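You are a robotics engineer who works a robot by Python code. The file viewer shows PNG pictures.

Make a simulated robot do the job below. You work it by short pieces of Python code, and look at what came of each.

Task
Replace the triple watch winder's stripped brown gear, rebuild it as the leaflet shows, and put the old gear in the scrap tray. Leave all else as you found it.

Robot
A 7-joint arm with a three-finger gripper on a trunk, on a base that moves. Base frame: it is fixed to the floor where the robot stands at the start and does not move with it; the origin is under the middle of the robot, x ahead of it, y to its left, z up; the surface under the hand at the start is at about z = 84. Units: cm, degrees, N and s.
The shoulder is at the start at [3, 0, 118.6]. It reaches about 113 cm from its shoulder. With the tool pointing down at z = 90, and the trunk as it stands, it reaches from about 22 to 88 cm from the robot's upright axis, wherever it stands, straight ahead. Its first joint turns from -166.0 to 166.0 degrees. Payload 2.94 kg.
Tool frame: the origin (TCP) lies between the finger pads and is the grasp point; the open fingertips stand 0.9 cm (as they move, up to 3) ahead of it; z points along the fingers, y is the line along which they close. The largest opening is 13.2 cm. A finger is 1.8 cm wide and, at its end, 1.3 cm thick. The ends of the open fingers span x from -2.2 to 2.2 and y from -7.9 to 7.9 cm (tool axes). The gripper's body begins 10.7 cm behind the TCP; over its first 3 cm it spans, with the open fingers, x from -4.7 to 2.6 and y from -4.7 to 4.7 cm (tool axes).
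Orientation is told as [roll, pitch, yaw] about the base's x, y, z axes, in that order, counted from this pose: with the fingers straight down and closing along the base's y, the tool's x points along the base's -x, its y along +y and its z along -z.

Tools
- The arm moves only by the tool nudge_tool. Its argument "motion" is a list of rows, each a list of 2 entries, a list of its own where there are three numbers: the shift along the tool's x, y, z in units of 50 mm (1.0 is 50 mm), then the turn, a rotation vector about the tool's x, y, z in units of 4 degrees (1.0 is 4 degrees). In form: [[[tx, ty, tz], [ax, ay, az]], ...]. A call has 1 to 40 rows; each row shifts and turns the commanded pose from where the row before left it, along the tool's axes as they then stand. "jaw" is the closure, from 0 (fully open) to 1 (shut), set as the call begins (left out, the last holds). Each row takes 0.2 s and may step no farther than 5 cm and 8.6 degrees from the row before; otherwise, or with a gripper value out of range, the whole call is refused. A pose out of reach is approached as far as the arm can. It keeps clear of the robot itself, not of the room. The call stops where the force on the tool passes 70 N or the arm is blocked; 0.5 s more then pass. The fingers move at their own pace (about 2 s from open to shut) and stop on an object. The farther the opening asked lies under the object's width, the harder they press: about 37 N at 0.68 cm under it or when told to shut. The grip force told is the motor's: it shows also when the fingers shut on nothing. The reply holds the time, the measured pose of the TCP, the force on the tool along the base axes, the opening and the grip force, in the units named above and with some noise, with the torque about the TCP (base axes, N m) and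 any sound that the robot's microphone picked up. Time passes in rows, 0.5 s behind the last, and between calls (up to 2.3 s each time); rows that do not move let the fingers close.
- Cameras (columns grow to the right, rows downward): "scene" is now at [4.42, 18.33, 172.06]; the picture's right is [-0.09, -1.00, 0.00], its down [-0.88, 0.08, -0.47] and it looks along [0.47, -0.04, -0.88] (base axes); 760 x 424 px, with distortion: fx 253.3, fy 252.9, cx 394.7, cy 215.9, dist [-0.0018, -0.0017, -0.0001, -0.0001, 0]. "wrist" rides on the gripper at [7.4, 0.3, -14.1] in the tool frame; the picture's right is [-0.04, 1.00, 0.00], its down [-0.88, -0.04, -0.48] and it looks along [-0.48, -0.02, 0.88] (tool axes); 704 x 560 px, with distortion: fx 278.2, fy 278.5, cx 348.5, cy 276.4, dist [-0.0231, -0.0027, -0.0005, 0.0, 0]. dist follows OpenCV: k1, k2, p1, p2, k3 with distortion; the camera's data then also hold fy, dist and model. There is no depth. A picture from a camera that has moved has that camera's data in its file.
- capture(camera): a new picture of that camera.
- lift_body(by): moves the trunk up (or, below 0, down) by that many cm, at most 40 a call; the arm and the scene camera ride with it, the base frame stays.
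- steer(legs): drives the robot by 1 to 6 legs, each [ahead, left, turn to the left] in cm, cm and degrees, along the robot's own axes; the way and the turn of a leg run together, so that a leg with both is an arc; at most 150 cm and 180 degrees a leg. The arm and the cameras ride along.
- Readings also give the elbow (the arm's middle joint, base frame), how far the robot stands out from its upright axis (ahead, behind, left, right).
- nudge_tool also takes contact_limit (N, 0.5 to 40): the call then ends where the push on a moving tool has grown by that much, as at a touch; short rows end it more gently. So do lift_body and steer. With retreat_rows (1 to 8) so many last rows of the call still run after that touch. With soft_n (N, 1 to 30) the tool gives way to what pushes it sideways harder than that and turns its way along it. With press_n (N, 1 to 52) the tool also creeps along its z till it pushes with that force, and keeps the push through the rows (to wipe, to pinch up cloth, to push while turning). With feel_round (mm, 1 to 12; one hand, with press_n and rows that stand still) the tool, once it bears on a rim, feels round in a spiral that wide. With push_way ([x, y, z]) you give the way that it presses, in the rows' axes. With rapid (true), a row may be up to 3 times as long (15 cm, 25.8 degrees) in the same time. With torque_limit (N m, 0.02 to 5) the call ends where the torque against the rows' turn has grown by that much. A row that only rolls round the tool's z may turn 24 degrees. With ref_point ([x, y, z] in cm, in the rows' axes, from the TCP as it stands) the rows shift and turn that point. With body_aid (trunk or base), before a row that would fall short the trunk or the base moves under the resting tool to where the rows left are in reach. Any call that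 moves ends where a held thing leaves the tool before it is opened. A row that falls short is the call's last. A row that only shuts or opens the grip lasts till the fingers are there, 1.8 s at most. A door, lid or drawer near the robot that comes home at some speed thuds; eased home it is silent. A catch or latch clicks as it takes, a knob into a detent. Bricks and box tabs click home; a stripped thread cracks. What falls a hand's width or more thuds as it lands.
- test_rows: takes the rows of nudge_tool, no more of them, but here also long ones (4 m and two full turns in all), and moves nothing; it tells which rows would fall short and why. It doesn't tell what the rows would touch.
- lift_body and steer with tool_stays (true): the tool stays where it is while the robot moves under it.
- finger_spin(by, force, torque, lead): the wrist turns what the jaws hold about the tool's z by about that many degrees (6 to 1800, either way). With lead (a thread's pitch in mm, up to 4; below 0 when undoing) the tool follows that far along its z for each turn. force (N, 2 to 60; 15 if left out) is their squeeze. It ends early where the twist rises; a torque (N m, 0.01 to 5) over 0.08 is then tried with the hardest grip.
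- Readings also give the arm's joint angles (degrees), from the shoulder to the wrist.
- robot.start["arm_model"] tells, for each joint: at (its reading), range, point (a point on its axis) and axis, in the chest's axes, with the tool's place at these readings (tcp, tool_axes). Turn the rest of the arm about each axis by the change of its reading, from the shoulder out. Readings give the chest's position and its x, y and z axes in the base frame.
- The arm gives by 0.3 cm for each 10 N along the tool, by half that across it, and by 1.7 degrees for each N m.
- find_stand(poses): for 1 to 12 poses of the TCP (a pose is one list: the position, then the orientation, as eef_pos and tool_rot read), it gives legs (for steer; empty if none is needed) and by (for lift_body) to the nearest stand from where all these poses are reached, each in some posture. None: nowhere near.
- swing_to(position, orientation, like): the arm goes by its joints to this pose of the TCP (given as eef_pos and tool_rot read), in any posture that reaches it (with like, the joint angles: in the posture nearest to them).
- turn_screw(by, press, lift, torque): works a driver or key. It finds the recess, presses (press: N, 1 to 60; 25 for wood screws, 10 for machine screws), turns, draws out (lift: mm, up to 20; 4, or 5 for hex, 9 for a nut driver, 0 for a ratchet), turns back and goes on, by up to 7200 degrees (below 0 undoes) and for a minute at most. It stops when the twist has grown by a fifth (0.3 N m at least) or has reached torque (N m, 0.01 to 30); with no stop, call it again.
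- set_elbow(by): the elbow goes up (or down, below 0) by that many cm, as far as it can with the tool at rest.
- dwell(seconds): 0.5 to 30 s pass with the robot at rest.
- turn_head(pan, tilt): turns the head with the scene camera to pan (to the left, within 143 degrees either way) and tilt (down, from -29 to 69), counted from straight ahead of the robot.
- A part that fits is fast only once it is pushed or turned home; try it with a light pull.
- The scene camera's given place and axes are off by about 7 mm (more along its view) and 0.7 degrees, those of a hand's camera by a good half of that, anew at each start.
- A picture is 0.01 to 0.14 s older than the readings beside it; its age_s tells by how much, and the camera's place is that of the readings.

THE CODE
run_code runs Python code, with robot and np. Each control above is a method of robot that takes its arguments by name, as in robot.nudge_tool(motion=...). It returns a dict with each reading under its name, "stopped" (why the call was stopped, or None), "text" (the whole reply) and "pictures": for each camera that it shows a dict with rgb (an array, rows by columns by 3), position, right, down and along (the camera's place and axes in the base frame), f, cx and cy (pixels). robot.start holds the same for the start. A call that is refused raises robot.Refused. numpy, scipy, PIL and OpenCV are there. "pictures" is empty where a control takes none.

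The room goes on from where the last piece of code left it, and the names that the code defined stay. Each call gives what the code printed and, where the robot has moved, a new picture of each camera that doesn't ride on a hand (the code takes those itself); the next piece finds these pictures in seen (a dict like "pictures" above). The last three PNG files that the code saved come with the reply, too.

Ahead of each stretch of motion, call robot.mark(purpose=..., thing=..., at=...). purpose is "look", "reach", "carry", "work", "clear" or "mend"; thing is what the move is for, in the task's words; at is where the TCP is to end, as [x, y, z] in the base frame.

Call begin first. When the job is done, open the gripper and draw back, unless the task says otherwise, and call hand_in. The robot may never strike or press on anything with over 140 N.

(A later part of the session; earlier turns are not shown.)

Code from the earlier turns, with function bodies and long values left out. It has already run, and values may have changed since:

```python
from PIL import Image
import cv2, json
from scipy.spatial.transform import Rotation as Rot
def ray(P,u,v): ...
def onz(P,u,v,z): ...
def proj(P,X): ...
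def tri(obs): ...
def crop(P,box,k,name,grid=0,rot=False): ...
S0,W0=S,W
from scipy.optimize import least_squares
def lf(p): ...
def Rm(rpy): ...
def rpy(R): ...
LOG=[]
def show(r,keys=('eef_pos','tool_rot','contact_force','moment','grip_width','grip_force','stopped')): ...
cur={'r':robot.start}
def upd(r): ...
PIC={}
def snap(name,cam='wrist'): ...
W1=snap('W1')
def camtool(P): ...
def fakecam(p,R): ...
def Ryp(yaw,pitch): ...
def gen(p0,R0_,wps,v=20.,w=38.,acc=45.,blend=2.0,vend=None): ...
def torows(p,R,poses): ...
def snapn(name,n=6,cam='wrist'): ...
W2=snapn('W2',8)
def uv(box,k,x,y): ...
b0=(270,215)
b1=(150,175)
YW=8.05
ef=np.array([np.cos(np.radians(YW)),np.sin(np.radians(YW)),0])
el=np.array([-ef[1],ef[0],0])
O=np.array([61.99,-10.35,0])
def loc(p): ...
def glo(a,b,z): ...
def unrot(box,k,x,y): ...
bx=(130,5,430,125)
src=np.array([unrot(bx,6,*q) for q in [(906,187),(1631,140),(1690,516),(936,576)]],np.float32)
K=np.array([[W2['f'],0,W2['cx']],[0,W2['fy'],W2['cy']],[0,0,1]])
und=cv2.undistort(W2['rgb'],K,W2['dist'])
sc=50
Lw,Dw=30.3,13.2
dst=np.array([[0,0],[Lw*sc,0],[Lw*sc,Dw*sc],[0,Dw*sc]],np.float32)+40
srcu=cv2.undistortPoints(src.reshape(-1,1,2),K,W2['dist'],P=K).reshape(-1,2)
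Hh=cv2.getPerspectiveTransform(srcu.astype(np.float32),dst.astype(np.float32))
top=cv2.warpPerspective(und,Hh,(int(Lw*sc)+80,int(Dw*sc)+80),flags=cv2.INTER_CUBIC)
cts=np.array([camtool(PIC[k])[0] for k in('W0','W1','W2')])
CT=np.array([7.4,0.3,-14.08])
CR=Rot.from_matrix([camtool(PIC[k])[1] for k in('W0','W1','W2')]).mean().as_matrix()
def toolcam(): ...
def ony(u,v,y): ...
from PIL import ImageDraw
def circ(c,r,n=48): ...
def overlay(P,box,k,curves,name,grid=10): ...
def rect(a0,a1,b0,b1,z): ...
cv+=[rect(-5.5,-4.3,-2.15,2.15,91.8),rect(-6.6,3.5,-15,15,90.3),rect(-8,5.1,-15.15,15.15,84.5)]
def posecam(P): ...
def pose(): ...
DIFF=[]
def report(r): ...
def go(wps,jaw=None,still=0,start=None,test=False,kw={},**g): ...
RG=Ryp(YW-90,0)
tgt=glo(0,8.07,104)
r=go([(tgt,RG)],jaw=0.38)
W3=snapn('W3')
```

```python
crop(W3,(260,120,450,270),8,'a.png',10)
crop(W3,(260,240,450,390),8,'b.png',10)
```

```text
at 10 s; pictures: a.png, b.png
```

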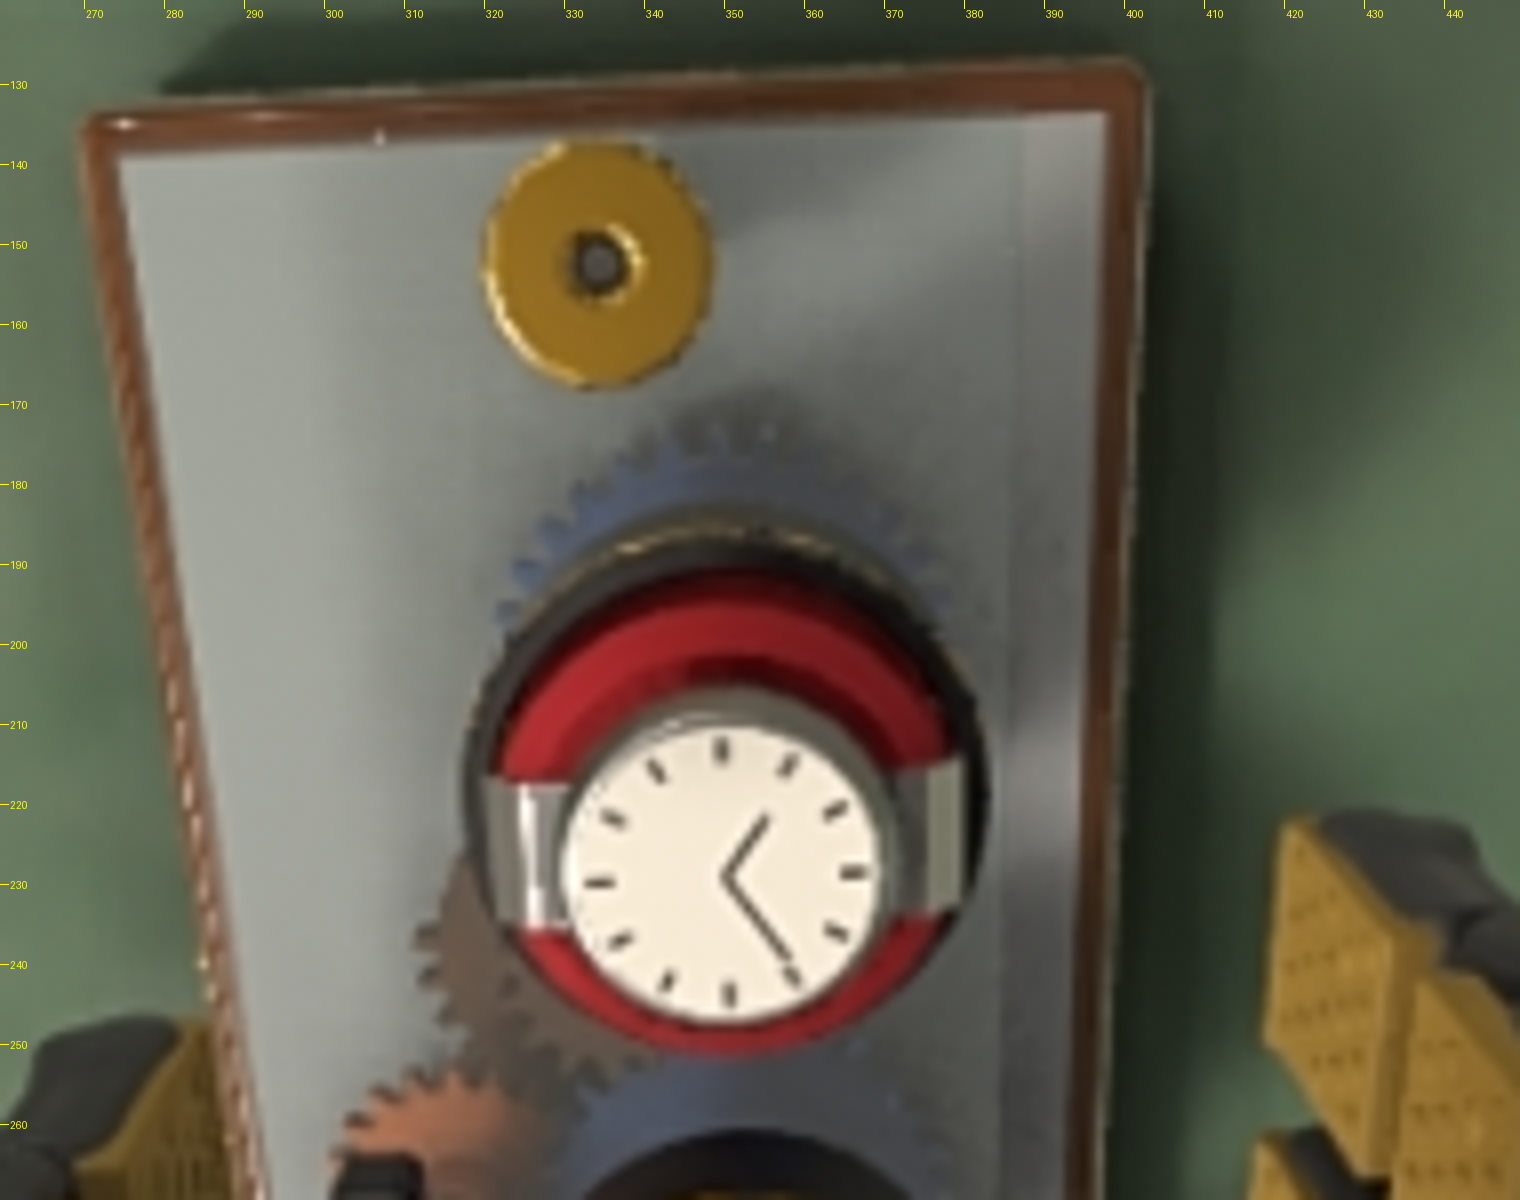

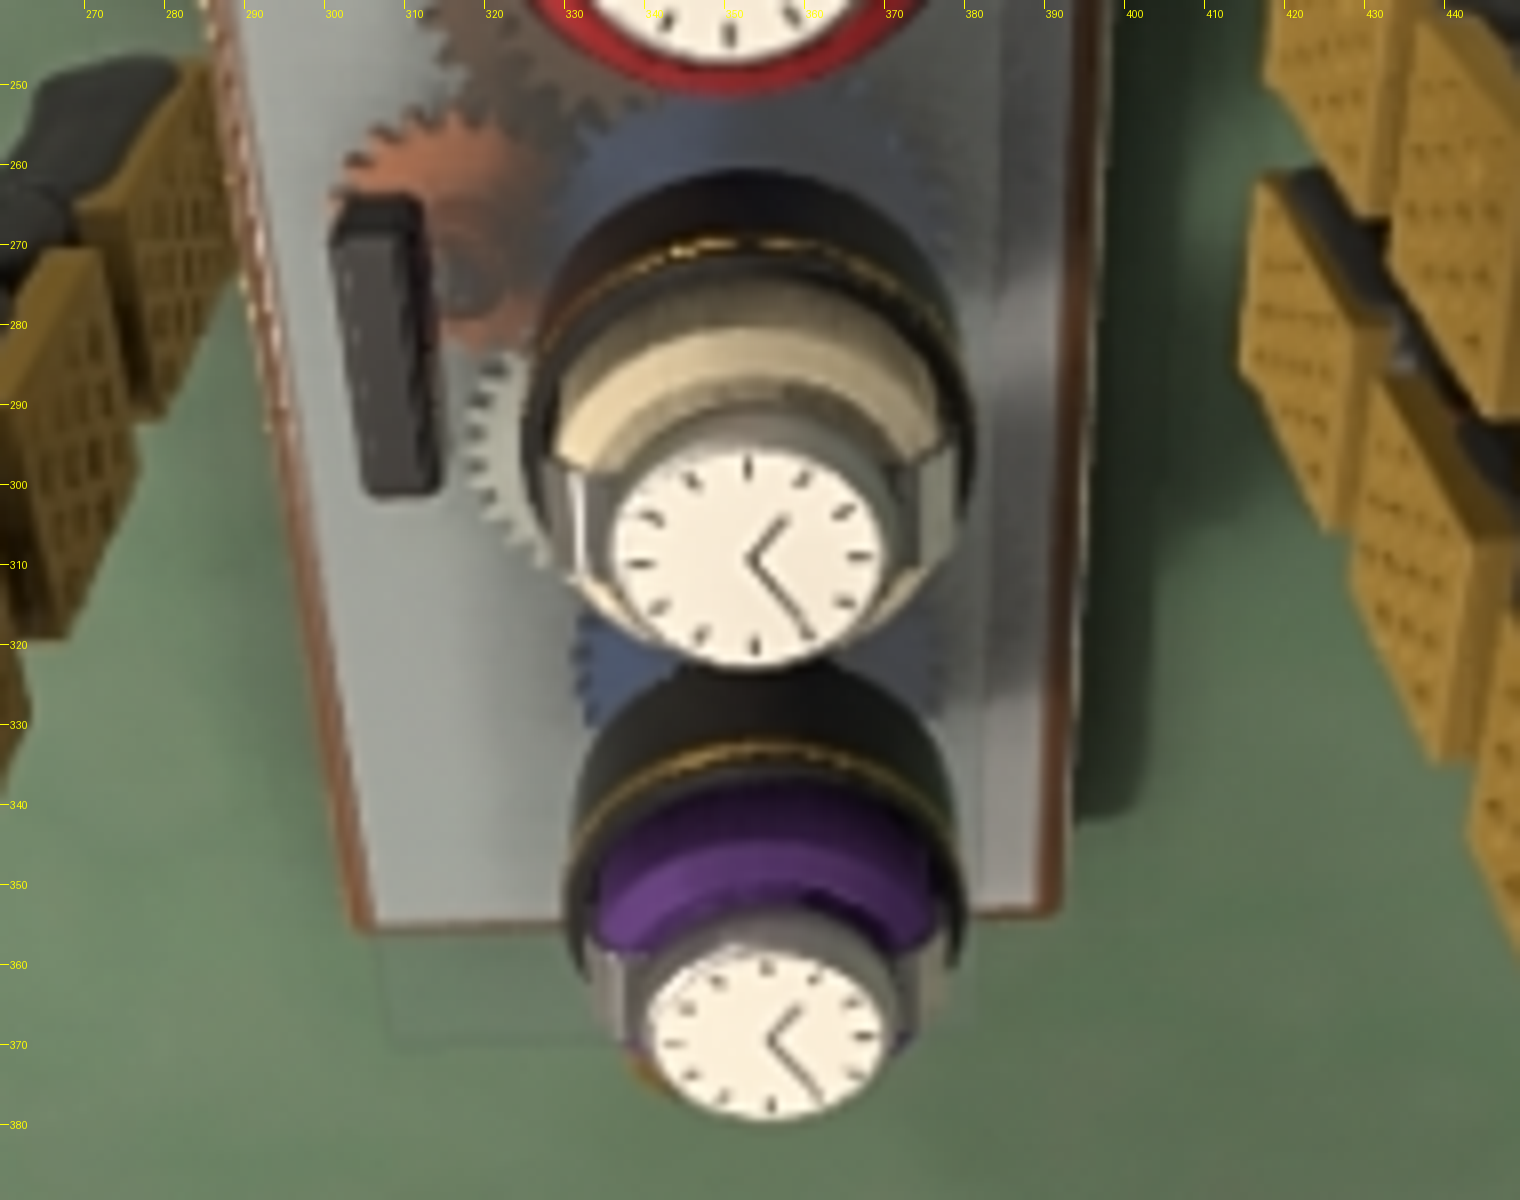

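```python
A=(260,120);B=(260,240);bw1=(375,305,510,465)
OBS={'red':[('W0',uv(b0,6,1270,712)),('W1',uv(b1,6,1125,716)),('W3',uv(A,8,725,877))],
'cream':[('W0',uv(b0,6,848,773)),('W1',uv(b1,6,685,785)),('W3',uv(B,8,752,559))],
'purple':[('W0',uv(b0,6,443,829)),('W3',uv(B,8,770,1040))],
'nutR':[('W0',uv(b0,6,196,664)),('W1',uv(b1,6,115,699))],
'nutL':[('W1',uv(b1,6,1393,483)),('W3',uv(A,8,599,264))],
'FR':[('W0',uv(b0,6,100,342)),('W1',uv(b1,6,40,361)),('W3',uv(B,8,375,922))],
'FL':[('W1',uv(b1,6,1391,103)),('W3',uv(A,8,117,156))],
'BL':[('W1',uv(b1,6,1457,640)),('W3',uv(A,8,1106,112))],
'BR':[('W0',uv(b0,6,240,748)),('W3',uv(B,8,1034,907))],
'brown':[('W0',uv(b0,6,958,464)),('W1',uv(b1,6,927,487))],
'white':[('W0',uv(b0,6,602,514)),('W1',uv(b1,6,567,547))],
'lTL':[('W2',unrot(bx,6,906,187)),('W1',unrot(bw1,7,177,736))],
'lBL':[('W2',unrot(bx,6,936,576)),('W1',unrot(bw1,7,265,977))],
'lTR':[('W2',unrot(bx,6,1631,140)),('W1',unrot(bw1,7,755,628)),('W3',uv((0,0),2,1126,277))],
'lBR':[('W2',unrot(bx,6,1690,516)),('W1',unrot(bw1,7,805,868)),('W3',uv((0,0),2,1013,277))],
'lC':[('W2',unrot((100,0,600,330),3,1408,932)),('W1',unrot(bw1,7,884,937)),('W3',uv((0,0),2,978,308))]}
CAL=np.zeros(6)
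def cc(P,cal=None):
    cal=CAL if cal is None else cal
    if isinstance(P,str): P=PIC[P]
    p,R=posecam(P);Q=dict(P);Q['position']=p+R@(CT+cal[:3]);M=R@Rot.from_rotvec(np.radians(cal[3:])).as_matrix()@CR
    Q['right'],Q['down'],Q['along']=M.T;return Q
def tcam(cal=None):
    cal=CAL if cal is None else cal
    Q=dict(W1);Q['position']=CT+cal[:3];Q['right'],Q['down'],Q['along']=(Rot.from_rotvec(np.radians(cal[3:])).as_matrix()@CR).T;return Q
def ony(u,v,y,cal=None):
    P=tcam(cal);d=ray(P,u,v);return P['position']+d*(y-P['position'][1])/d[1]
def BA(fing=True):
    names=list(OBS);x0=np.concatenate([CAL]+[tri([(cc(k),*q) for k,q in OBS[n]])[0] for n in names])
    def f(x):
        cal=x[:6];res=[cal[:3]/0.35*0.3,cal[3:]/0.35*0.3];cams={}
        for i,n in enumerate(names):
            for k,q in OBS[n]:
                if k not in cams: cams[k]=cc(k,cal)
                res.append(proj(cams[k],x[6+3*i:9+3*i])[0]-q)
        if fing:
            for w,Rr,Ll in FING:
                a=np.array([ony(*q,w/2,cal) for q in Rr]);b=np.array([ony(*q,-w/2,cal) for q in Ll])
                res.append(np.array([a[:,0].mean()*4,b[:,0].mean()*4,(a[:,2].mean()-b[:,2].mean())*2]))
        return np.concatenate(res)
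    r=least_squares(f,x0,loss='soft_l1',f_scale=0.5)
    cov=np.linalg.inv(r.jac.T@r.jac)*0.3**2
    print('cal',r.x[:6].round(3),'sd',np.sqrt(np.diag(cov))[:6].round(3),'rms',np.sqrt(np.mean(r.fun[6:]**2)).round(3),'max',np.abs(r.fun[6:]).max().round(2))
    return r.x[:6],{n:r.x[6+3*i:9+3*i] for i,n in enumerate(names)}
FING=[(13.17,[(474,230),(468.5,260),(466,273),(461.5,298)],[(235,261.5),(242.5,286)])]
BA(False)
CAL,X=BA()
for n in X: print(n,X[n].round(2),loc(X[n]).round(2))
for q in FING[0][1]: print(ony(*q,6.585).round(2))
for q in FING[0][2]: print(ony(*q,-6.585).round(2))
print('w 8.16')
for q in [uv(A,8,1283,825),uv(A,8,1263,1040),uv(B,8,1256,178),uv(B,8,1238,372)]: print(ony(*q,4.08).round(2))
for q in [uv(B,8,208,62),uv(B,8,240,265)]: print(ony(*q,-4.08).round(2))
```

```text
cal [ 0.144 -0.211  0.558  0.01  -0.498 -0.155] sd [0.066 0.079 0.067 0.118 0.098 0.096] rms 0.168 max 0.53
cal [ 0.078 -0.207  0.534  0.021 -0.414 -0.132] sd [0.056 0.052 0.059 0.087 0.087 0.082] rms 0.182 max 0.59
red [60.84 -2.57 95.78] [-5.000e-02  7.860e+00  9.578e+01]
cream [ 62.02 -10.52  95.76] [ 0.   -0.17 95.76]
purple [ 63.14 -18.47  95.8 ] [ 0.  -8.2 95.8]
nutR [ 62.69 -24.02  90.91] [ -1.22 -13.63  90.91]
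nutL [58.86  2.62 90.8 ] [-1.28 13.28 90.8 ]
FR [ 56.72 -26.08  86.62] [ -7.42 -14.84  86.62]
FL [52.52  2.91 86.65] [-7.52 14.45 86.65]
BL [64.82  4.67 86.6 ] [ 4.91 14.48 86.6 ]
BR [ 68.94 -24.27  86.65] [  4.93 -14.75  86.65]
brown [59.58 -6.84 88.6 ] [-1.89  3.81 88.6 ]
white [ 60.78 -14.81  88.34] [-1.82 -4.24 88.34]
lTL [76.19 17.94 90.79] [18.03 26.03 90.79]
lBL [73.47 17.41 86.11] [15.25 25.88 86.11]
lTR [78.58  6.02 90.91] [18.72 13.89 90.91]
lBR [75.93  5.5  86.22] [16.02 13.74 86.22]
lC [75.44  3.82 84.5 ] [15.3  12.15 84.5 ]
[2.24 6.59 0.6 ]
[0.46 6.59 0.61]
[-0.38  6.58  0.62]
[-2.1   6.58  0.61]
[ 0.95 -6.58  0.54]
[-0.74 -6.58  0.67]
w 8.16
[2.19 4.08 2.31]
[0.44 4.08 2.37]
[-0.38  4.08  2.33]
[-2.2   4.08  2.39]
[ 0.94 -4.08  2.37]
[-0.83 -4.08  2.34]
at 10 s; pictures: none, as the robot has not moved
```

```python
def setframe(o,yw):
    global O,ef,el,YW,RG
    YW=yw;O=np.array([o[0],o[1],0.]);ef=np.array([np.cos(np.radians(YW)),np.sin(np.radians(YW)),0]);el=np.array([-ef[1],ef[0],0]);RG=Ryp(YW-90,0)
setframe((62.0,-10.52),8.2)
np.set_printoptions(suppress=True,linewidth=160)
for n in X: print(n,loc(X[n]).round(2))
def tipz(w): return 3.0-(5.84-np.sqrt(5.84**2-(w/2-2.1)**2))
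def jw(w): return float(np.clip(1-w/13.17,0,1))
cv=[]
for b in(8.03,0,-8.03): cv+=[circ(glo(0,b,93.3),2.92),circ(glo(0,b,90.8),2.85)]
cv+=[rect(-5.4,-4.25,-2.15,2.15,90.65),rect(-6.5,3.6,-15,15,89.3),rect(-8,5.4,-15.15,15.15,84.2)]
overlay(cc('W0'),(270,215,520,385),6,cv,'a.png');overlay(cc('W3'),(260,120,450,390),5,cv,'b.png')
cv=[circ(glo(12.5,b,84.2),3) for b in(4,-4,-12)]+[rect(-19.3,-9.2,-10,20,84.2)]+[circ(glo(a,b,84.2),3.15) for a,b in((4,21),(-4,27))]
overlay(cc('W3'),(0,0,704,460),2,cv,'c.png',0)
print(DIFF)
```

```text
red [-0.01  8.03 95.78]
cream [ 0.02  0.   95.76]
purple [-0.   -8.03 95.8 ]
nutR [ -1.24 -13.46  90.91]
nutL [-1.23 13.46 90.8 ]
FR [ -7.45 -14.65  86.62]
FL [-7.46 14.64 86.65]
BL [ 4.96 14.63 86.6 ]
BR [  4.91 -14.59  86.65]
brown [-1.87  3.98 88.6 ]
white [-1.82 -4.07 88.34]
lTL [18.11 26.15 90.79]
lBL [15.34 26.01 86.11]
lTR [18.77 14.01 90.91]
lBR [16.07 13.87 86.22]
lC [15.35 12.28 84.5 ]
[(array([-0.00829688, -0.17921458,  0.0106526 ]), array([ 0.11692293, -0.07710717,  0.03366377]))]
at 10 s; pictures: a.png, b.png, c.png
```

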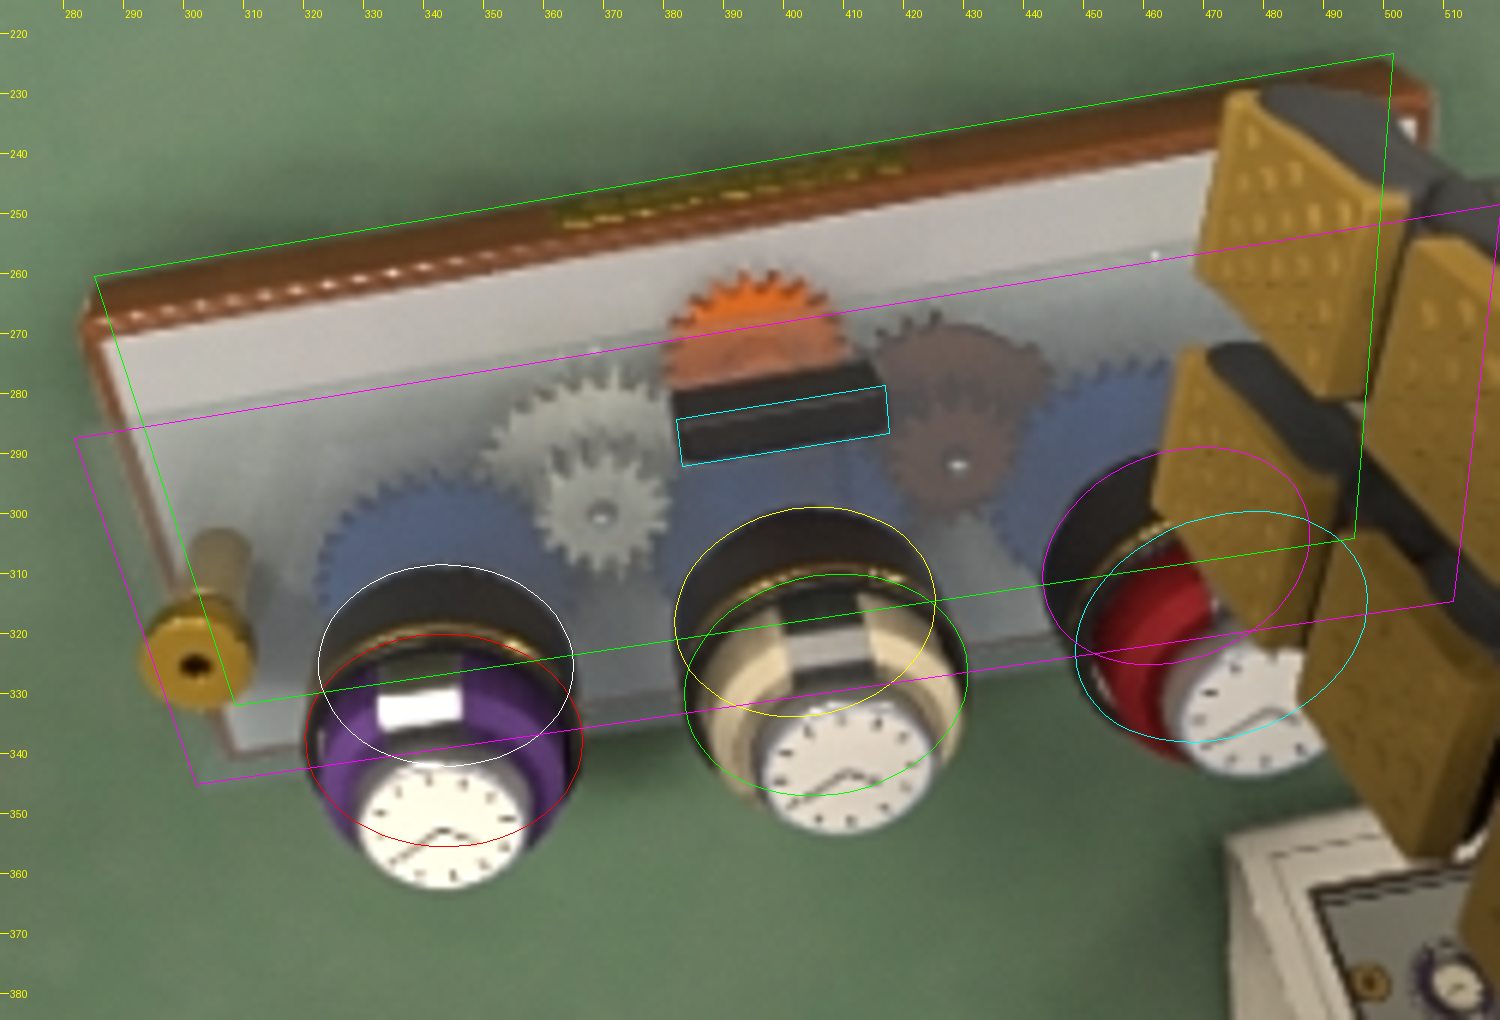

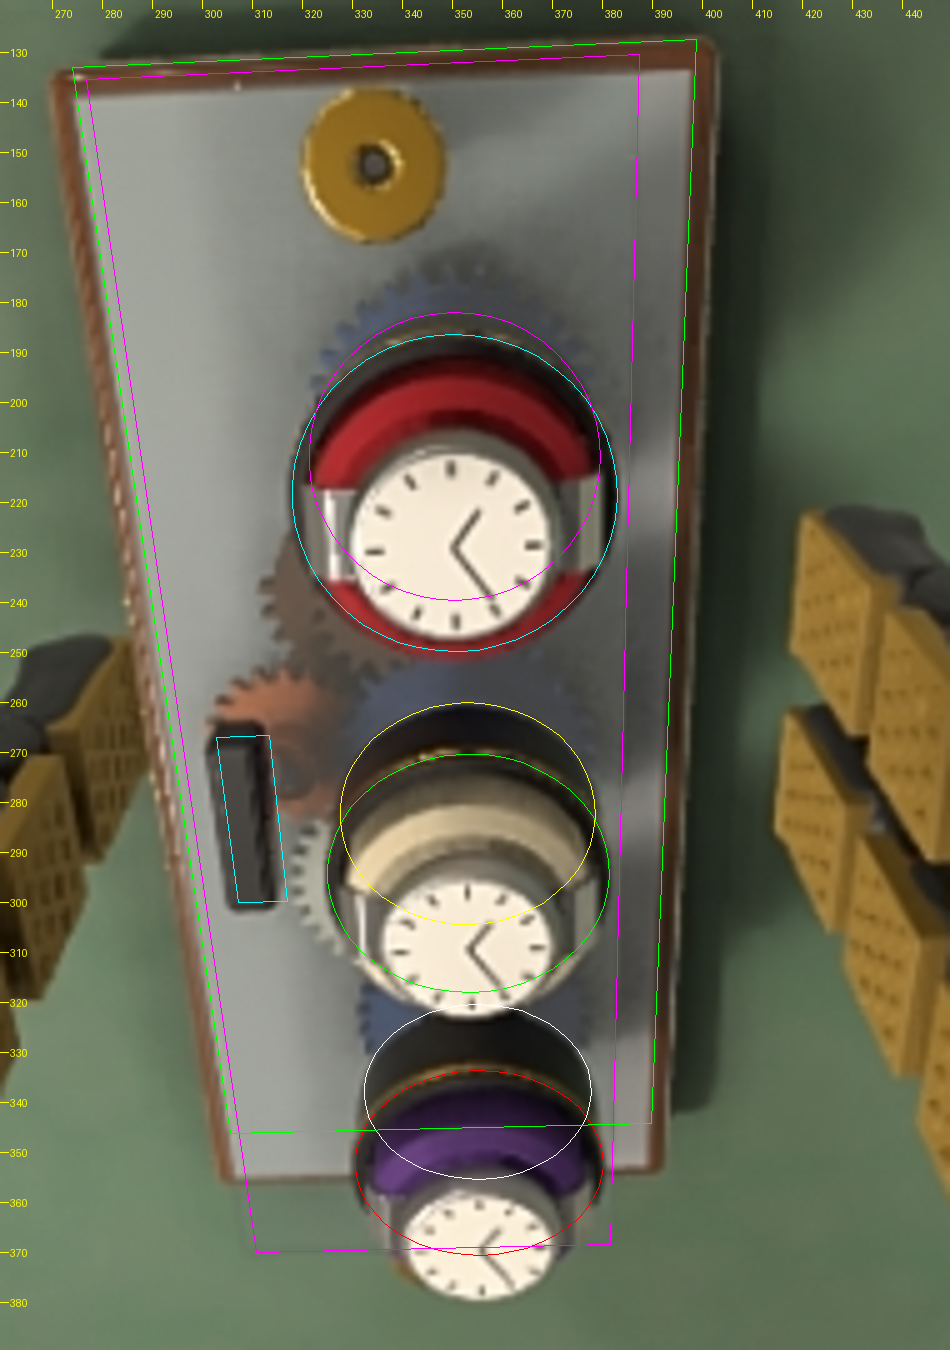

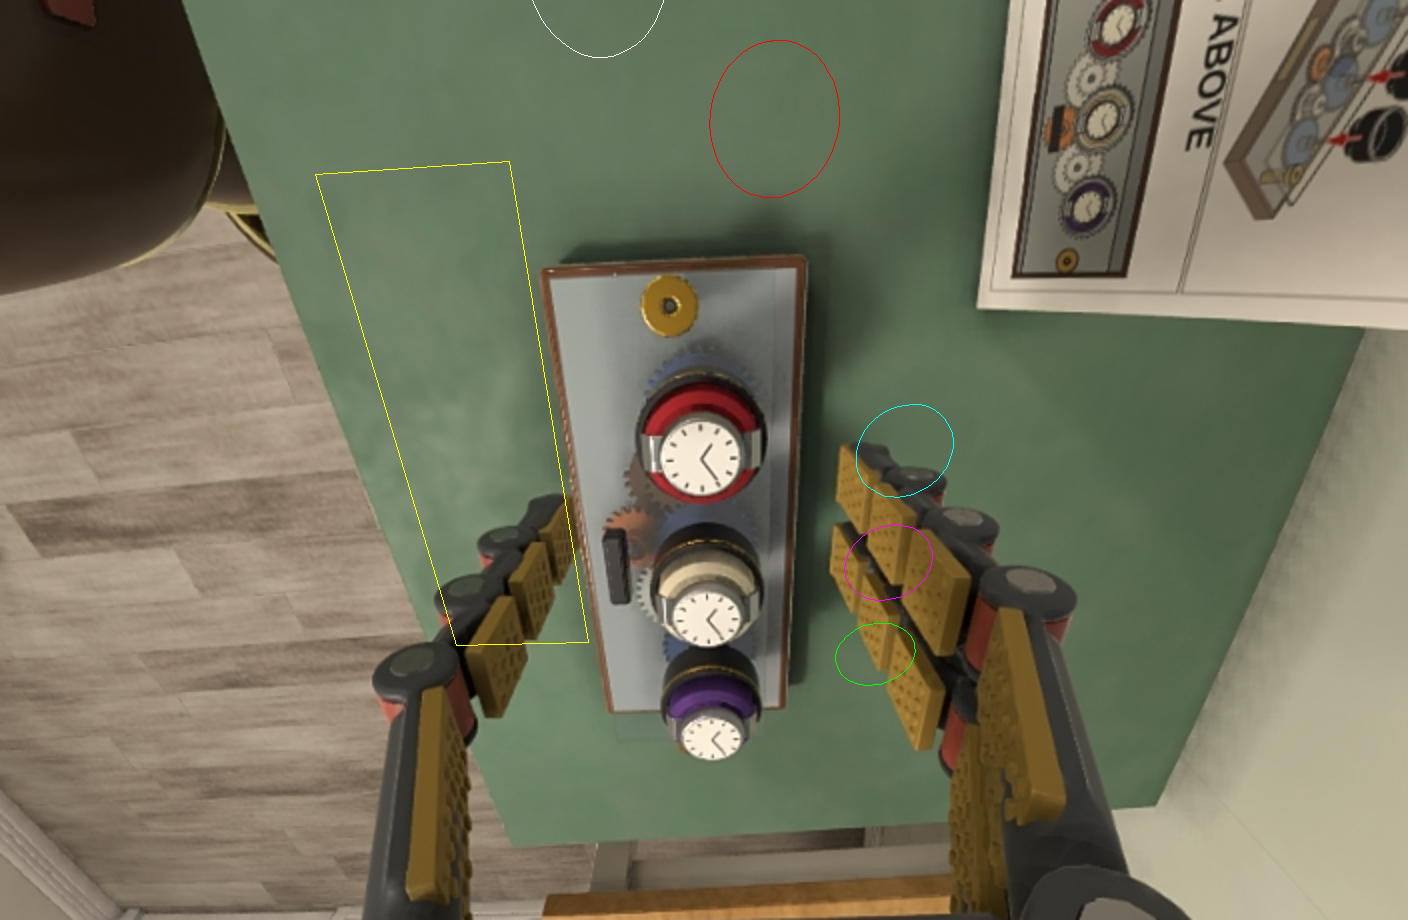

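```python
tgt=glo(-0.01,8.03,93.95)
robot.mark(purpose='reach',thing='cup with the red watch',at=tgt.tolist())
r=go([(tgt,RG)],v=12);print(tgt,DIFF[-1])
W4=snapn('W4');overlay(cc('W4'),(230,150,480,400),5,[circ(glo(0,8.03,93.3),2.92),circ(glo(0,8.03,95.78),1.6),[glo(0,8.03,95.78)],[X['nutL']],[X['cream']]],'a.png')
```

```text
t 11.6 p [60.85 -2.59 94.03] loc [-0.    8.02 94.03] rpy [ -0.03   0.12 -81.6 ] F [-0.3, 0.6, 0.5] M [0.02, -0.03, -0.02] w 8.16 g 0.0 stop None
[60.8447919  -2.57352316 93.95      ] (array([-0.09240475, -0.14793378,  0.0549859 ]), array([0.07168224, 0.08350645, 0.19684481]))
at 12 s; pictures: scene, a.png
```

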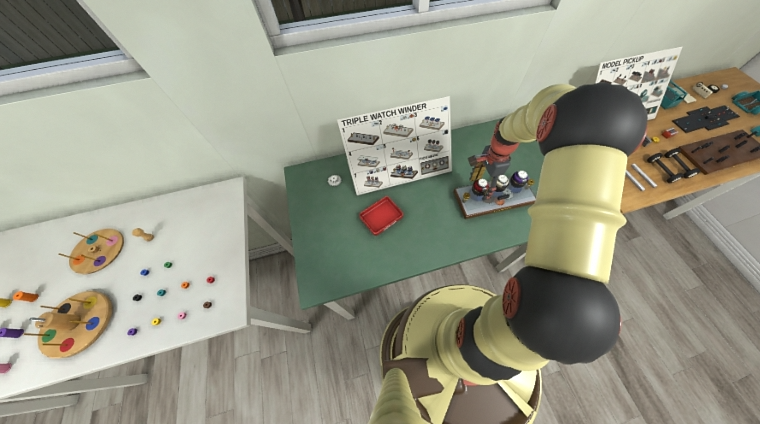

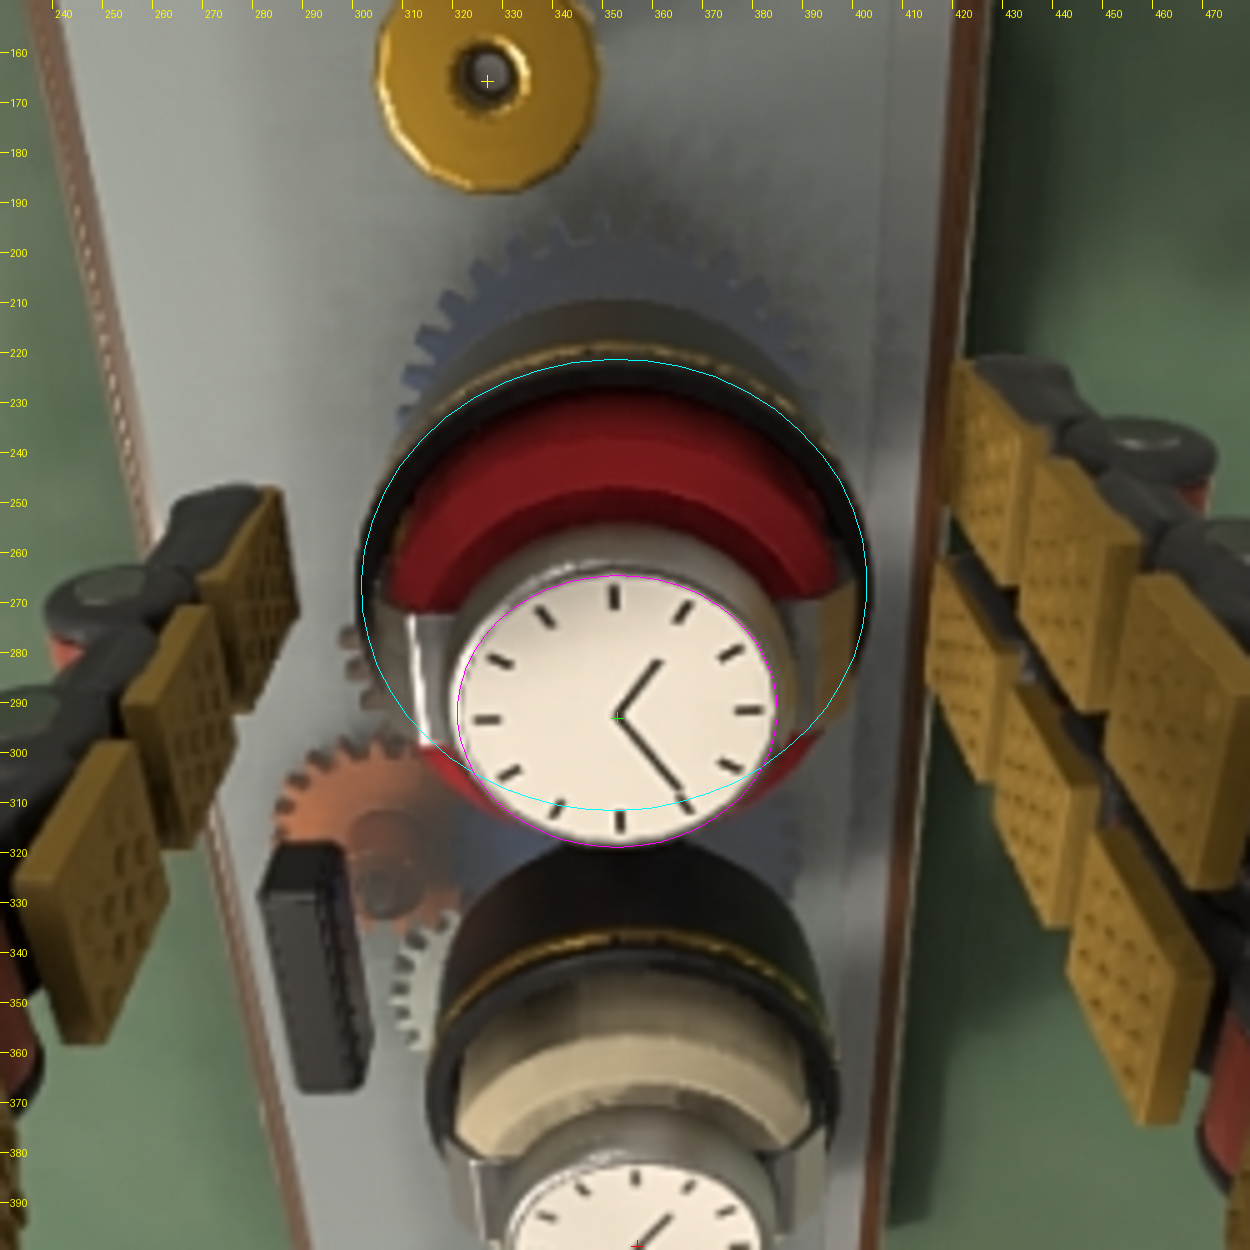

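```python
Z=[[0,0,0],[0,0,0]]
def grip(w,n=1):
    r=upd(robot.nudge_tool(motion=[Z]*n,jaw=jw(w)));report(r);return r
r=grip(5.2)
G={}
G['red']=pose()
robot.mark(purpose='work',thing='cup with the red watch',at=glo(0,8.03,96.5).tolist())
p,R=pose()
r=go([(p+[0,0,2.5],R)],v=2.5,kw=dict(contact_limit=15))
W5=snapn('W5');overlay(cc('W5'),(230,130,480,400),4,[[X['nutL']],[X['cream']],[X['FL']],[X['BL']]],'a.png')
```

```text
t 13.2 p [60.77 -2.67 93.91] loc [-0.1   7.94 93.91] rpy [  0.33   0.09 -81.72] F [-4.4, -1.0, 0.6] M [-0.01, -0.09, -0.02] w 5.8 g 21.9 stop None
    mean force: [-1.98, -0.59, -0.04]
t 14.8 p [60.58 -2.51 96.41] loc [-0.27  8.13 96.41] rpy [  0.24   0.14 -81.75] F [1.1, 0.3, -1.9] M [-0.01, 0.01, 0.01] w 5.8 g 22.2 stop None
    heard: pop
at 15 s; pictures: scene, a.png
```

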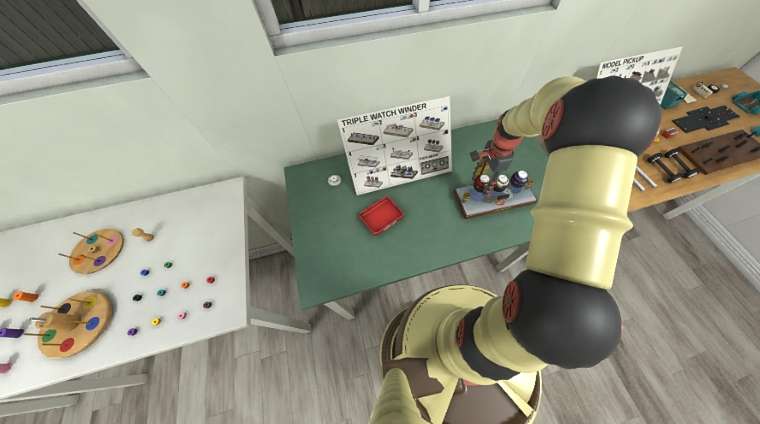

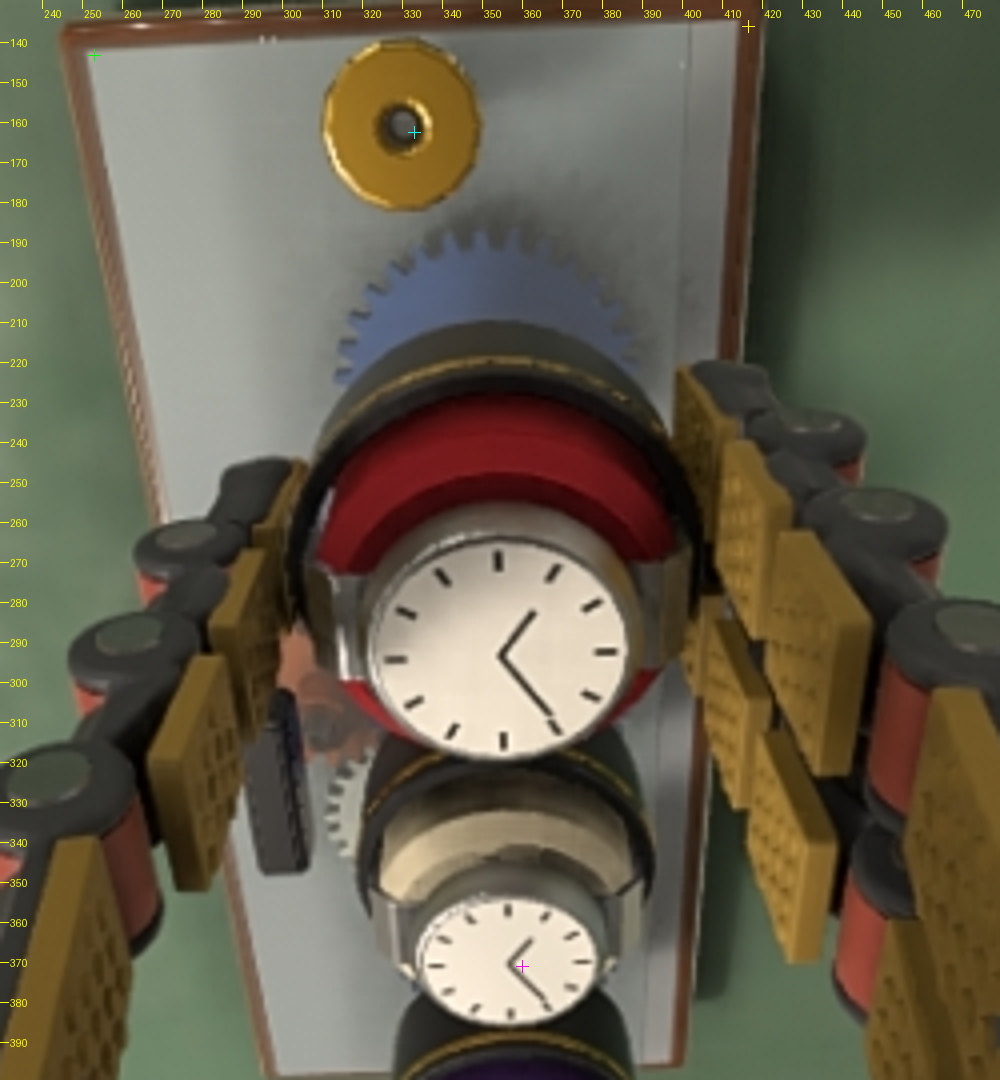

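```python
for d in DIFF: print(d[0].round(2),d[1].round(2))
for t in LOG[-4:]: print(t,'\n')
for i in range(3):
    P=robot.capture(camera='wrist')['pictures']['wrist'];print(P['position'],P['along'],P['age_s'])
```

```text
[-0.01 -0.18  0.01] [ 0.12 -0.08  0.03]
[-0.09 -0.15  0.05] [0.07 0.08 0.2 ]
[-0.07 -0.01  0.08] [0.03 0.01 0.08]
[-0.14  0.17  0.05] [ 0.04 -0.04 -0.05]
clock: 9.9
eef_pos: [60.79, -2.49, 104.09]
tool_rot: [-0.5, 0.1, -81.7]
contact_force: [0.3, -0.3, 0.2]
moment: [0.01, -0.03, 0.02]
grip_width: 8.16
grip_force: 0.1
joint angles: [19.7, 1.1, 45.9, 80.6, 0.0, 52.6, 62.1]
elbow: [27.29, 9.55, 153.13]
joints allow a turn about the tool's z of: [110.0, -230.0]
trunk travel left (down, up): [-25.0, 29.0]
robot x, y, heading: [5.52, 15.64, -0.0]
stands out: [61.5, 28.9, 27.2, 27.0]
chest position: [6.23, 15.91, 118.42]
chest axes: [[1.0, 0.002, -0.004], [-0.002, 1.0, 0.0003], [0.004, -0.0003, 1.0]]
head pan, tilt: [-5.4, 61.7] 

clock: 11.6
eef_pos: [60.72, -2.7, 93.97]
tool_rot: [-0.1, 0.2, -81.8]
contact_force: [-0.3, 0.6, 0.5]
moment: [0.02, -0.03, -0.02]
grip_width: 8.16
grip_force: 0.0
joint angles: [19.9, 7.3, 50.7, 80.0, 0.3, 41.8, 61.7]
elbow: [31.68, 7.79, 148.78]
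joints allow a turn about the tool's z of: [110.0, -230.0]
trunk travel left (down, up): [-25.0, 29.0]
robot x, y, heading: [5.52, 15.64, -0.0]
stands out: [61.4, 28.9, 27.2, 27.0]
chest position: [6.25, 15.89, 118.42]
chest axes: [[1.0, 0.002, -0.0042], [-0.002, 1.0, 0.0004], [0.0042, -0.0004, 1.0]]
head pan, tilt: [-5.4, 61.7] 

clock: 13.2
eef_pos: [60.77, -2.74, 93.83]
tool_rot: [0.3, 0.1, -81.8]
contact_force: [-4.4, -1.0, 0.6]
mean force: [-1.98, -0.59, -0.04]
moment: [-0.01, -0.09, -0.02]
grip_width: 5.8
grip_force: 21.9
joint angles: [20.0, 8.0, 49.2, 81.3, 0.3, 41.0, 61.7]
elbow: [31.54, 7.76, 149.01]
joints allow a turn about the tool's z of: [110.0, -230.0]
trunk travel left (down, up): [-25.0, 29.0]
robot x, y, heading: [5.52, 15.64, -0.0]
stands out: [61.1, 28.9, 27.1, 27.0]
chest position: [6.2, 15.86, 118.42]
chest axes: [[1.0, 0.0019, -0.0037], [-0.0019, 1.0, 0.0007], [0.0037, -0.0007, 1.0]]
head pan, tilt: [-5.4, 61.7] 

clock: 14.8
eef_pos: [60.77, -2.63, 96.36]
tool_rot: [0.2, 0.1, -81.7]
contact_force: [1.1, 0.3, -1.9]
moment: [-0.01, 0.01, 0.01]
grip_width: 5.8
grip_force: 22.2
joint angles: [19.9, 6.2, 48.0, 82.1, 0.3, 43.5, 61.7]
elbow: [30.49, 8.11, 150.59]
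joints allow a turn about the tool's z of: [110.0, -230.0]
trunk travel left (down, up): [-25.0, 29.0]
robot x, y, heading: [5.52, 15.64, -0.0]
stands out: [61.1, 28.9, 27.2, 27.0]
chest position: [6.28, 15.89, 118.42]
chest axes: [[1.0, 0.002, -0.0044], [-0.002, 1.0, 0.0004], [0.0044, -0.0004, 1.0]]
head pan, tilt: [-5.4, 61.7]
heard: pop 

[ 59.76   4.81 110.51] [ 0.0508 -0.471  -0.8807] 0.021
[ 59.76   4.81 110.51] [ 0.0508 -0.471  -0.8807] 0.021
[ 59.76   4.81 110.51] [ 0.0508 -0.471  -0.8807] 0.021
at 15 s; pictures: none, as the robot has not moved
```

```python
EST={}
def campose(): return posecam(robot.capture(camera='wrist')['pictures']['wrist'])
def fuse(r,tgt=None):
    p,R=campose();ps=[p,np.array(r['eef_pos'])];Rs=[R,Rm(r['tool_rot'])]
    DIFF.append((R.T@(ps[1]-p),np.degrees(Rot.from_matrix(R.T@Rs[1]).as_rotvec())))
    if tgt is not None and r['stopped'] is None and np.linalg.norm(tgt[0]-(ps[0]+ps[1])/2)<0.25: ps.append(np.array(tgt[0]))
    EST['p']=np.mean(ps,0);EST['R']=Rot.from_matrix(np.array(Rs)).mean().as_matrix();EST['raw']=ps
def pose(): return EST['p'].copy(),EST['R'].copy()
def report(r,tgt=None):
    fuse(r,tgt);p,R=pose()
    print('t',r['clock'],'loc',loc(p).round(2),'(cam',loc(EST['raw'][0]).round(2),'eef',loc(EST['raw'][1]).round(2),') rpy',rpy(R).round(2),'F',r['contact_force'],'M',r['moment'],'w',r['grip_width'],'g',r['grip_force'],'stop',r['stopped'])
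    known=('clock','eef_pos','tool_rot','contact_force','moment','grip_width','grip_force','joint angles','elbow','joints allow','trunk travel','robot x','stands out','chest','head pan')
    for l in r['text'].split('\n'):
        if not l.startswith(known): print('   ',l)
def go(wps,jaw=None,still=0,start=None,test=False,kw={},**g):
    p,R=pose() if start is None else start
    wps=[(w,RG) if not isinstance(w,tuple) else w for w in wps]
    rows=torows(p,R,gen(p,R,wps,**g))+[Z]*still
    if test: print(len(rows),robot.test_rows(motion=rows)['text']);return
    k=dict(kw)
    if jaw is not None: k['jaw']=float(jaw)
    r=upd(robot.nudge_tool(motion=rows,**k));report(r,wps[-1]);return r
def down(dz,lim=3,step=0.2,**k):
    p,R=pose();n=int(np.ceil(dz/step));v=R.T@np.array([0,0,-dz/n])/5
    r=upd(robot.nudge_tool(motion=[[v.tolist(),[0,0,0]]]*n,contact_limit=lim,**k));report(r,(p+[0,0,-dz],R));return r
fuse(cur['r'])
PK={'red':(12.5,5.5),'cream':(12.5,-2.5),'purple':(12.5,-10.5)}
a,b=PK['red']
wp=[glo(0.3,8.03,97.2),glo(a,b,96.5),glo(a,b,89.7)]
go(wp,test=True)
robot.mark(purpose='carry',thing='cup with the red watch',at=glo(a,b,88.7).tolist())
go(wp,v=16)
r=down(1.8)
W6=snapn('W6');Image.fromarray(W6['rgb']).resize((1408,1120),Image.BICUBIC).save('a.png')
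```

```text
8 every row is in reach
t 17.1 loc [12.57  5.55 89.84] (cam [12.55  5.61 89.92] eef [12.65  5.53 89.9 ] ) rpy [  0.18   0.13 -81.72] F [-0.6, 0.2, -1.6] M [0.02, 0.0, 0.01] w 5.8 g 21.3 stop None
t 19.1 loc [12.64  5.29 88.13] (cam [12.59  5.29 88.15] eef [12.69  5.29 88.11] ) rpy [  0.27   0.1  -81.71] F [-0.5, -0.8, 1.2] M [-0.02, -0.04, 0.04] w 5.8 g 21.7 stop None
at 19 s; pictures: scene, a.png
```

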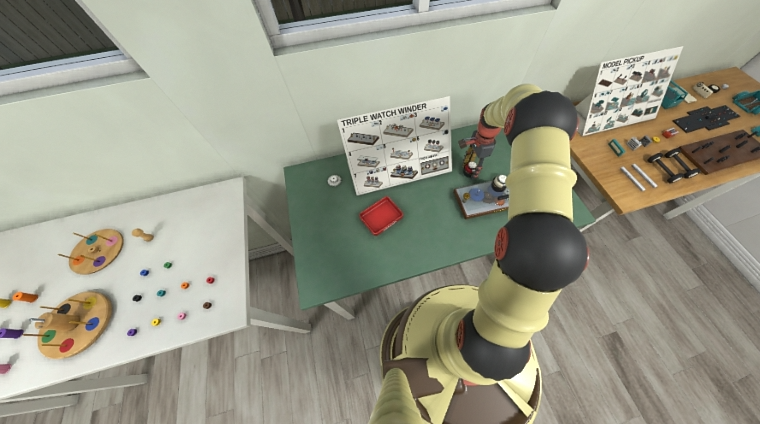

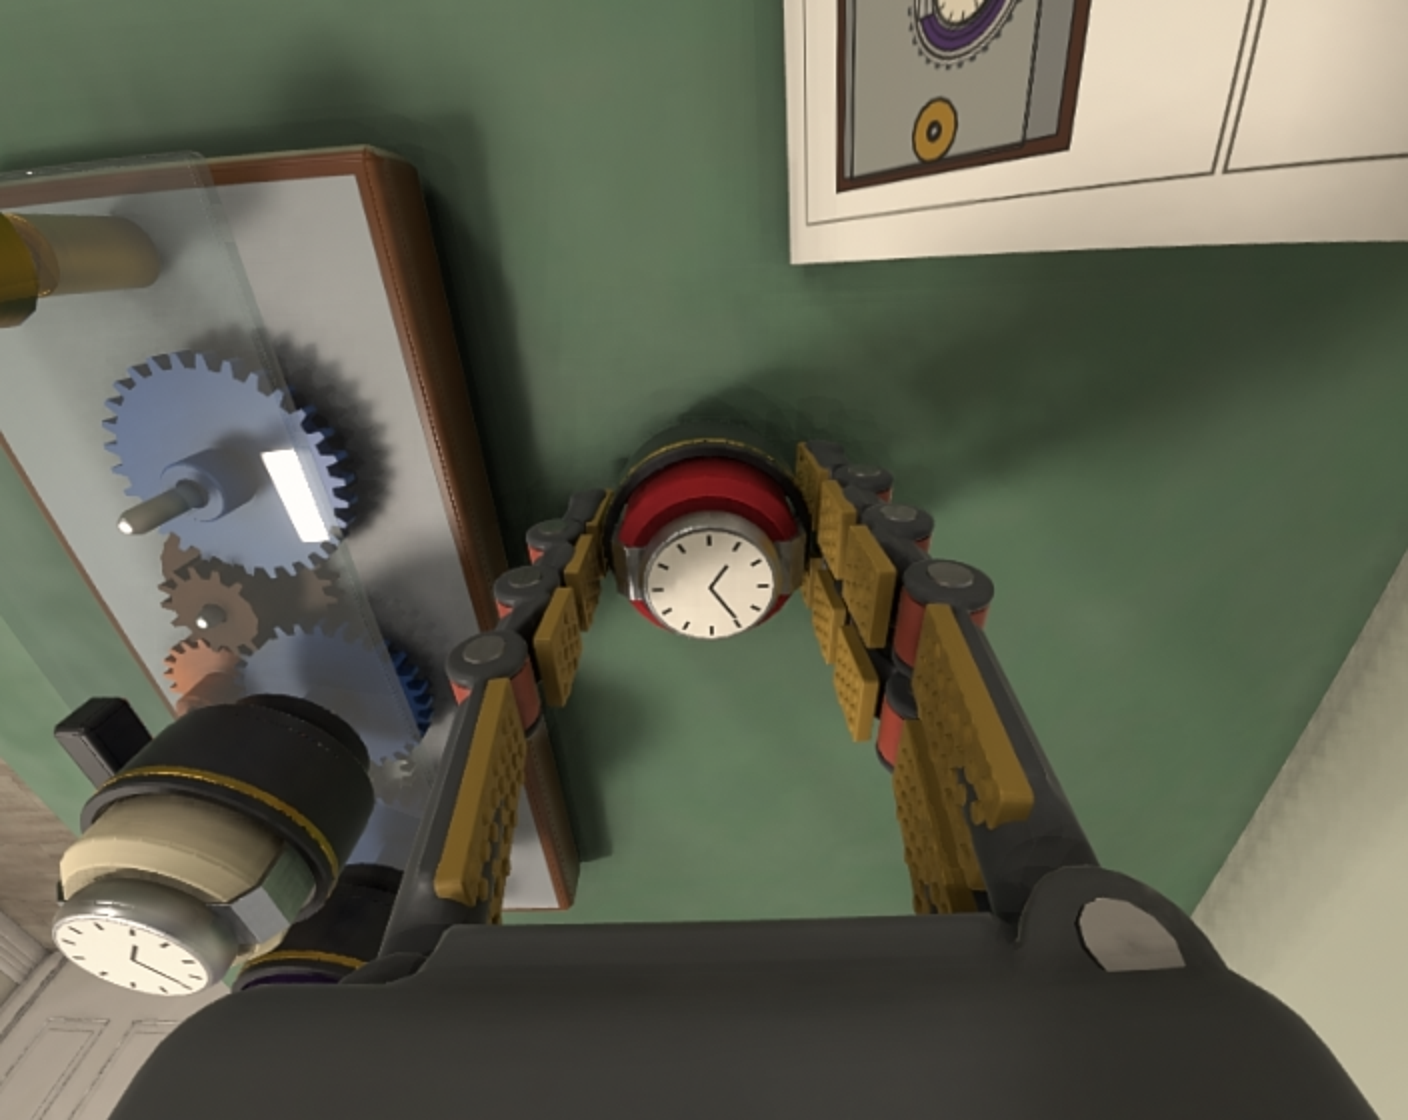

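```python
from scipy.ndimage import map_coordinates, gaussian_filter
def fitcirc(P,c,r,band=0.25,chan=None,sign=0,arc=(0,360),fixr=False,n=90,it=2):
    img=P['rgb'].astype(float); img=img.mean(2) if chan is None else img@np.array(chan,float)
    img=gaussian_filter(img,0.6);c=np.array(c,float)
    th=np.radians(np.linspace(*arc,n,endpoint=False));d=np.outer(np.cos(th),ef)+np.outer(np.sin(th),el)
    for _ in range(it):
        rr=r+np.linspace(-band,band,41);pts=c+d[:,None,:]*rr[None,:,None]
        q=proj(P,pts.reshape(-1,3));val=map_coordinates(img,[q[:,1],q[:,0]],order=3,mode='nearest').reshape(n,-1)
        g=np.gradient(val,axis=1);g=np.abs(g) if sign==0 else g*sign
        k=g[:,1:-1].argmax(1)+1;i=np.arange(n);y0,y1,y2=g[i,k-1],g[i,k],g[i,k+1]
        off=np.clip(0.5*(y0-y2)/(y0-2*y1+y2-1e-9),-1,1);re=rr[k]+off*(rr[1]-rr[0]);E=c+d*re[:,None];wt=np.clip(y1/np.percentile(y1,75),0,1)
        s=least_squares(lambda x:wt*(np.hypot(E[:,0]-x[0],E[:,1]-x[1])-(r if fixr else x[2])),[c[0],c[1],r],loss='cauchy',f_scale=0.025)
        c=np.array([s.x[0],s.x[1],c[2]]);r=r if fixr else s.x[2];band=max(band*0.6,0.12)
    return c,r,np.median(np.abs(s.fun))
def intool(P,Xw):
    p,R=posecam(P);return R.T@(np.array(Xw)-p)
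for k in('W4','W5','W6'):
    P=PIC[k];p,R=posecam(P);c,rad,e=fitcirc(cc(P),p+R@np.array([0,0,-1.8]),1.62,sign=-1);print(k,intool(P,c).round(3),round(rad,3),round(e,3))
def release_go(w,wps,**g):
    p,R=pose();wps=[(x,RG) if not isinstance(x,tuple) else x for x in wps]
    rows=[Z]+torows(p,R,gen(p,R,wps,**g))
    r=upd(robot.nudge_tool(motion=rows,jaw=jw(w)));report(r,wps[-1]);return r
PL={'red':pose()}
p=pose()[0]
robot.mark(purpose='clear',thing='cup with the red watch',at=(p+[0,0,7]).tolist())
r=grip(8.1)
tgt=glo(0.0,0,93.95)
robot.mark(purpose='reach',thing='cup with the cream watch',at=tgt.tolist())
wp=[np.array([p[0],p[1],100.5]),glo(0,0,102.5),tgt]
ps=gen(*pose(),[(w,RG) for w in wp],v=18,blend=2.0);print(np.array([loc(q) for q,_ in ps]).round(1))
```

```text
W4 [ 0.095 -0.048 -1.8  ] 1.596 0.013
W5 [ 0.027  0.075 -1.8  ] 1.577 0.009
W6 [ 0.036  0.091 -1.8  ] 1.563 0.005
t 20.3 loc [12.5   5.36 87.89] (cam [12.48  5.35 87.87] eef [12.52  5.38 87.9 ] ) rpy [  0.29   0.11 -81.73] F [0.2, 0.1, 0.2] M [0.04, -0.02, -0.03] w 8.08 g 0.1 stop None
    mean force: [-0.03, -0.22, 0.88]
[[ 12.5   5.4  88.8]
 [ 12.5   5.3  91.3]
 [ 12.6   5.3  94.7]
 [ 12.6   5.3  98.1]
 [ 11.6   4.9 100.5]
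 [  8.7   3.6 101.1]
 [  5.5   2.3 101.6]
 [  2.4   1.  102.1]
 [  0.2   0.1 101.5]
 [  0.    0.   98.5]
 [  0.    0.   96. ]
 [  0.    0.   94.5]
 [  0.    0.   93.9]]
at 20 s; pictures: scene
```

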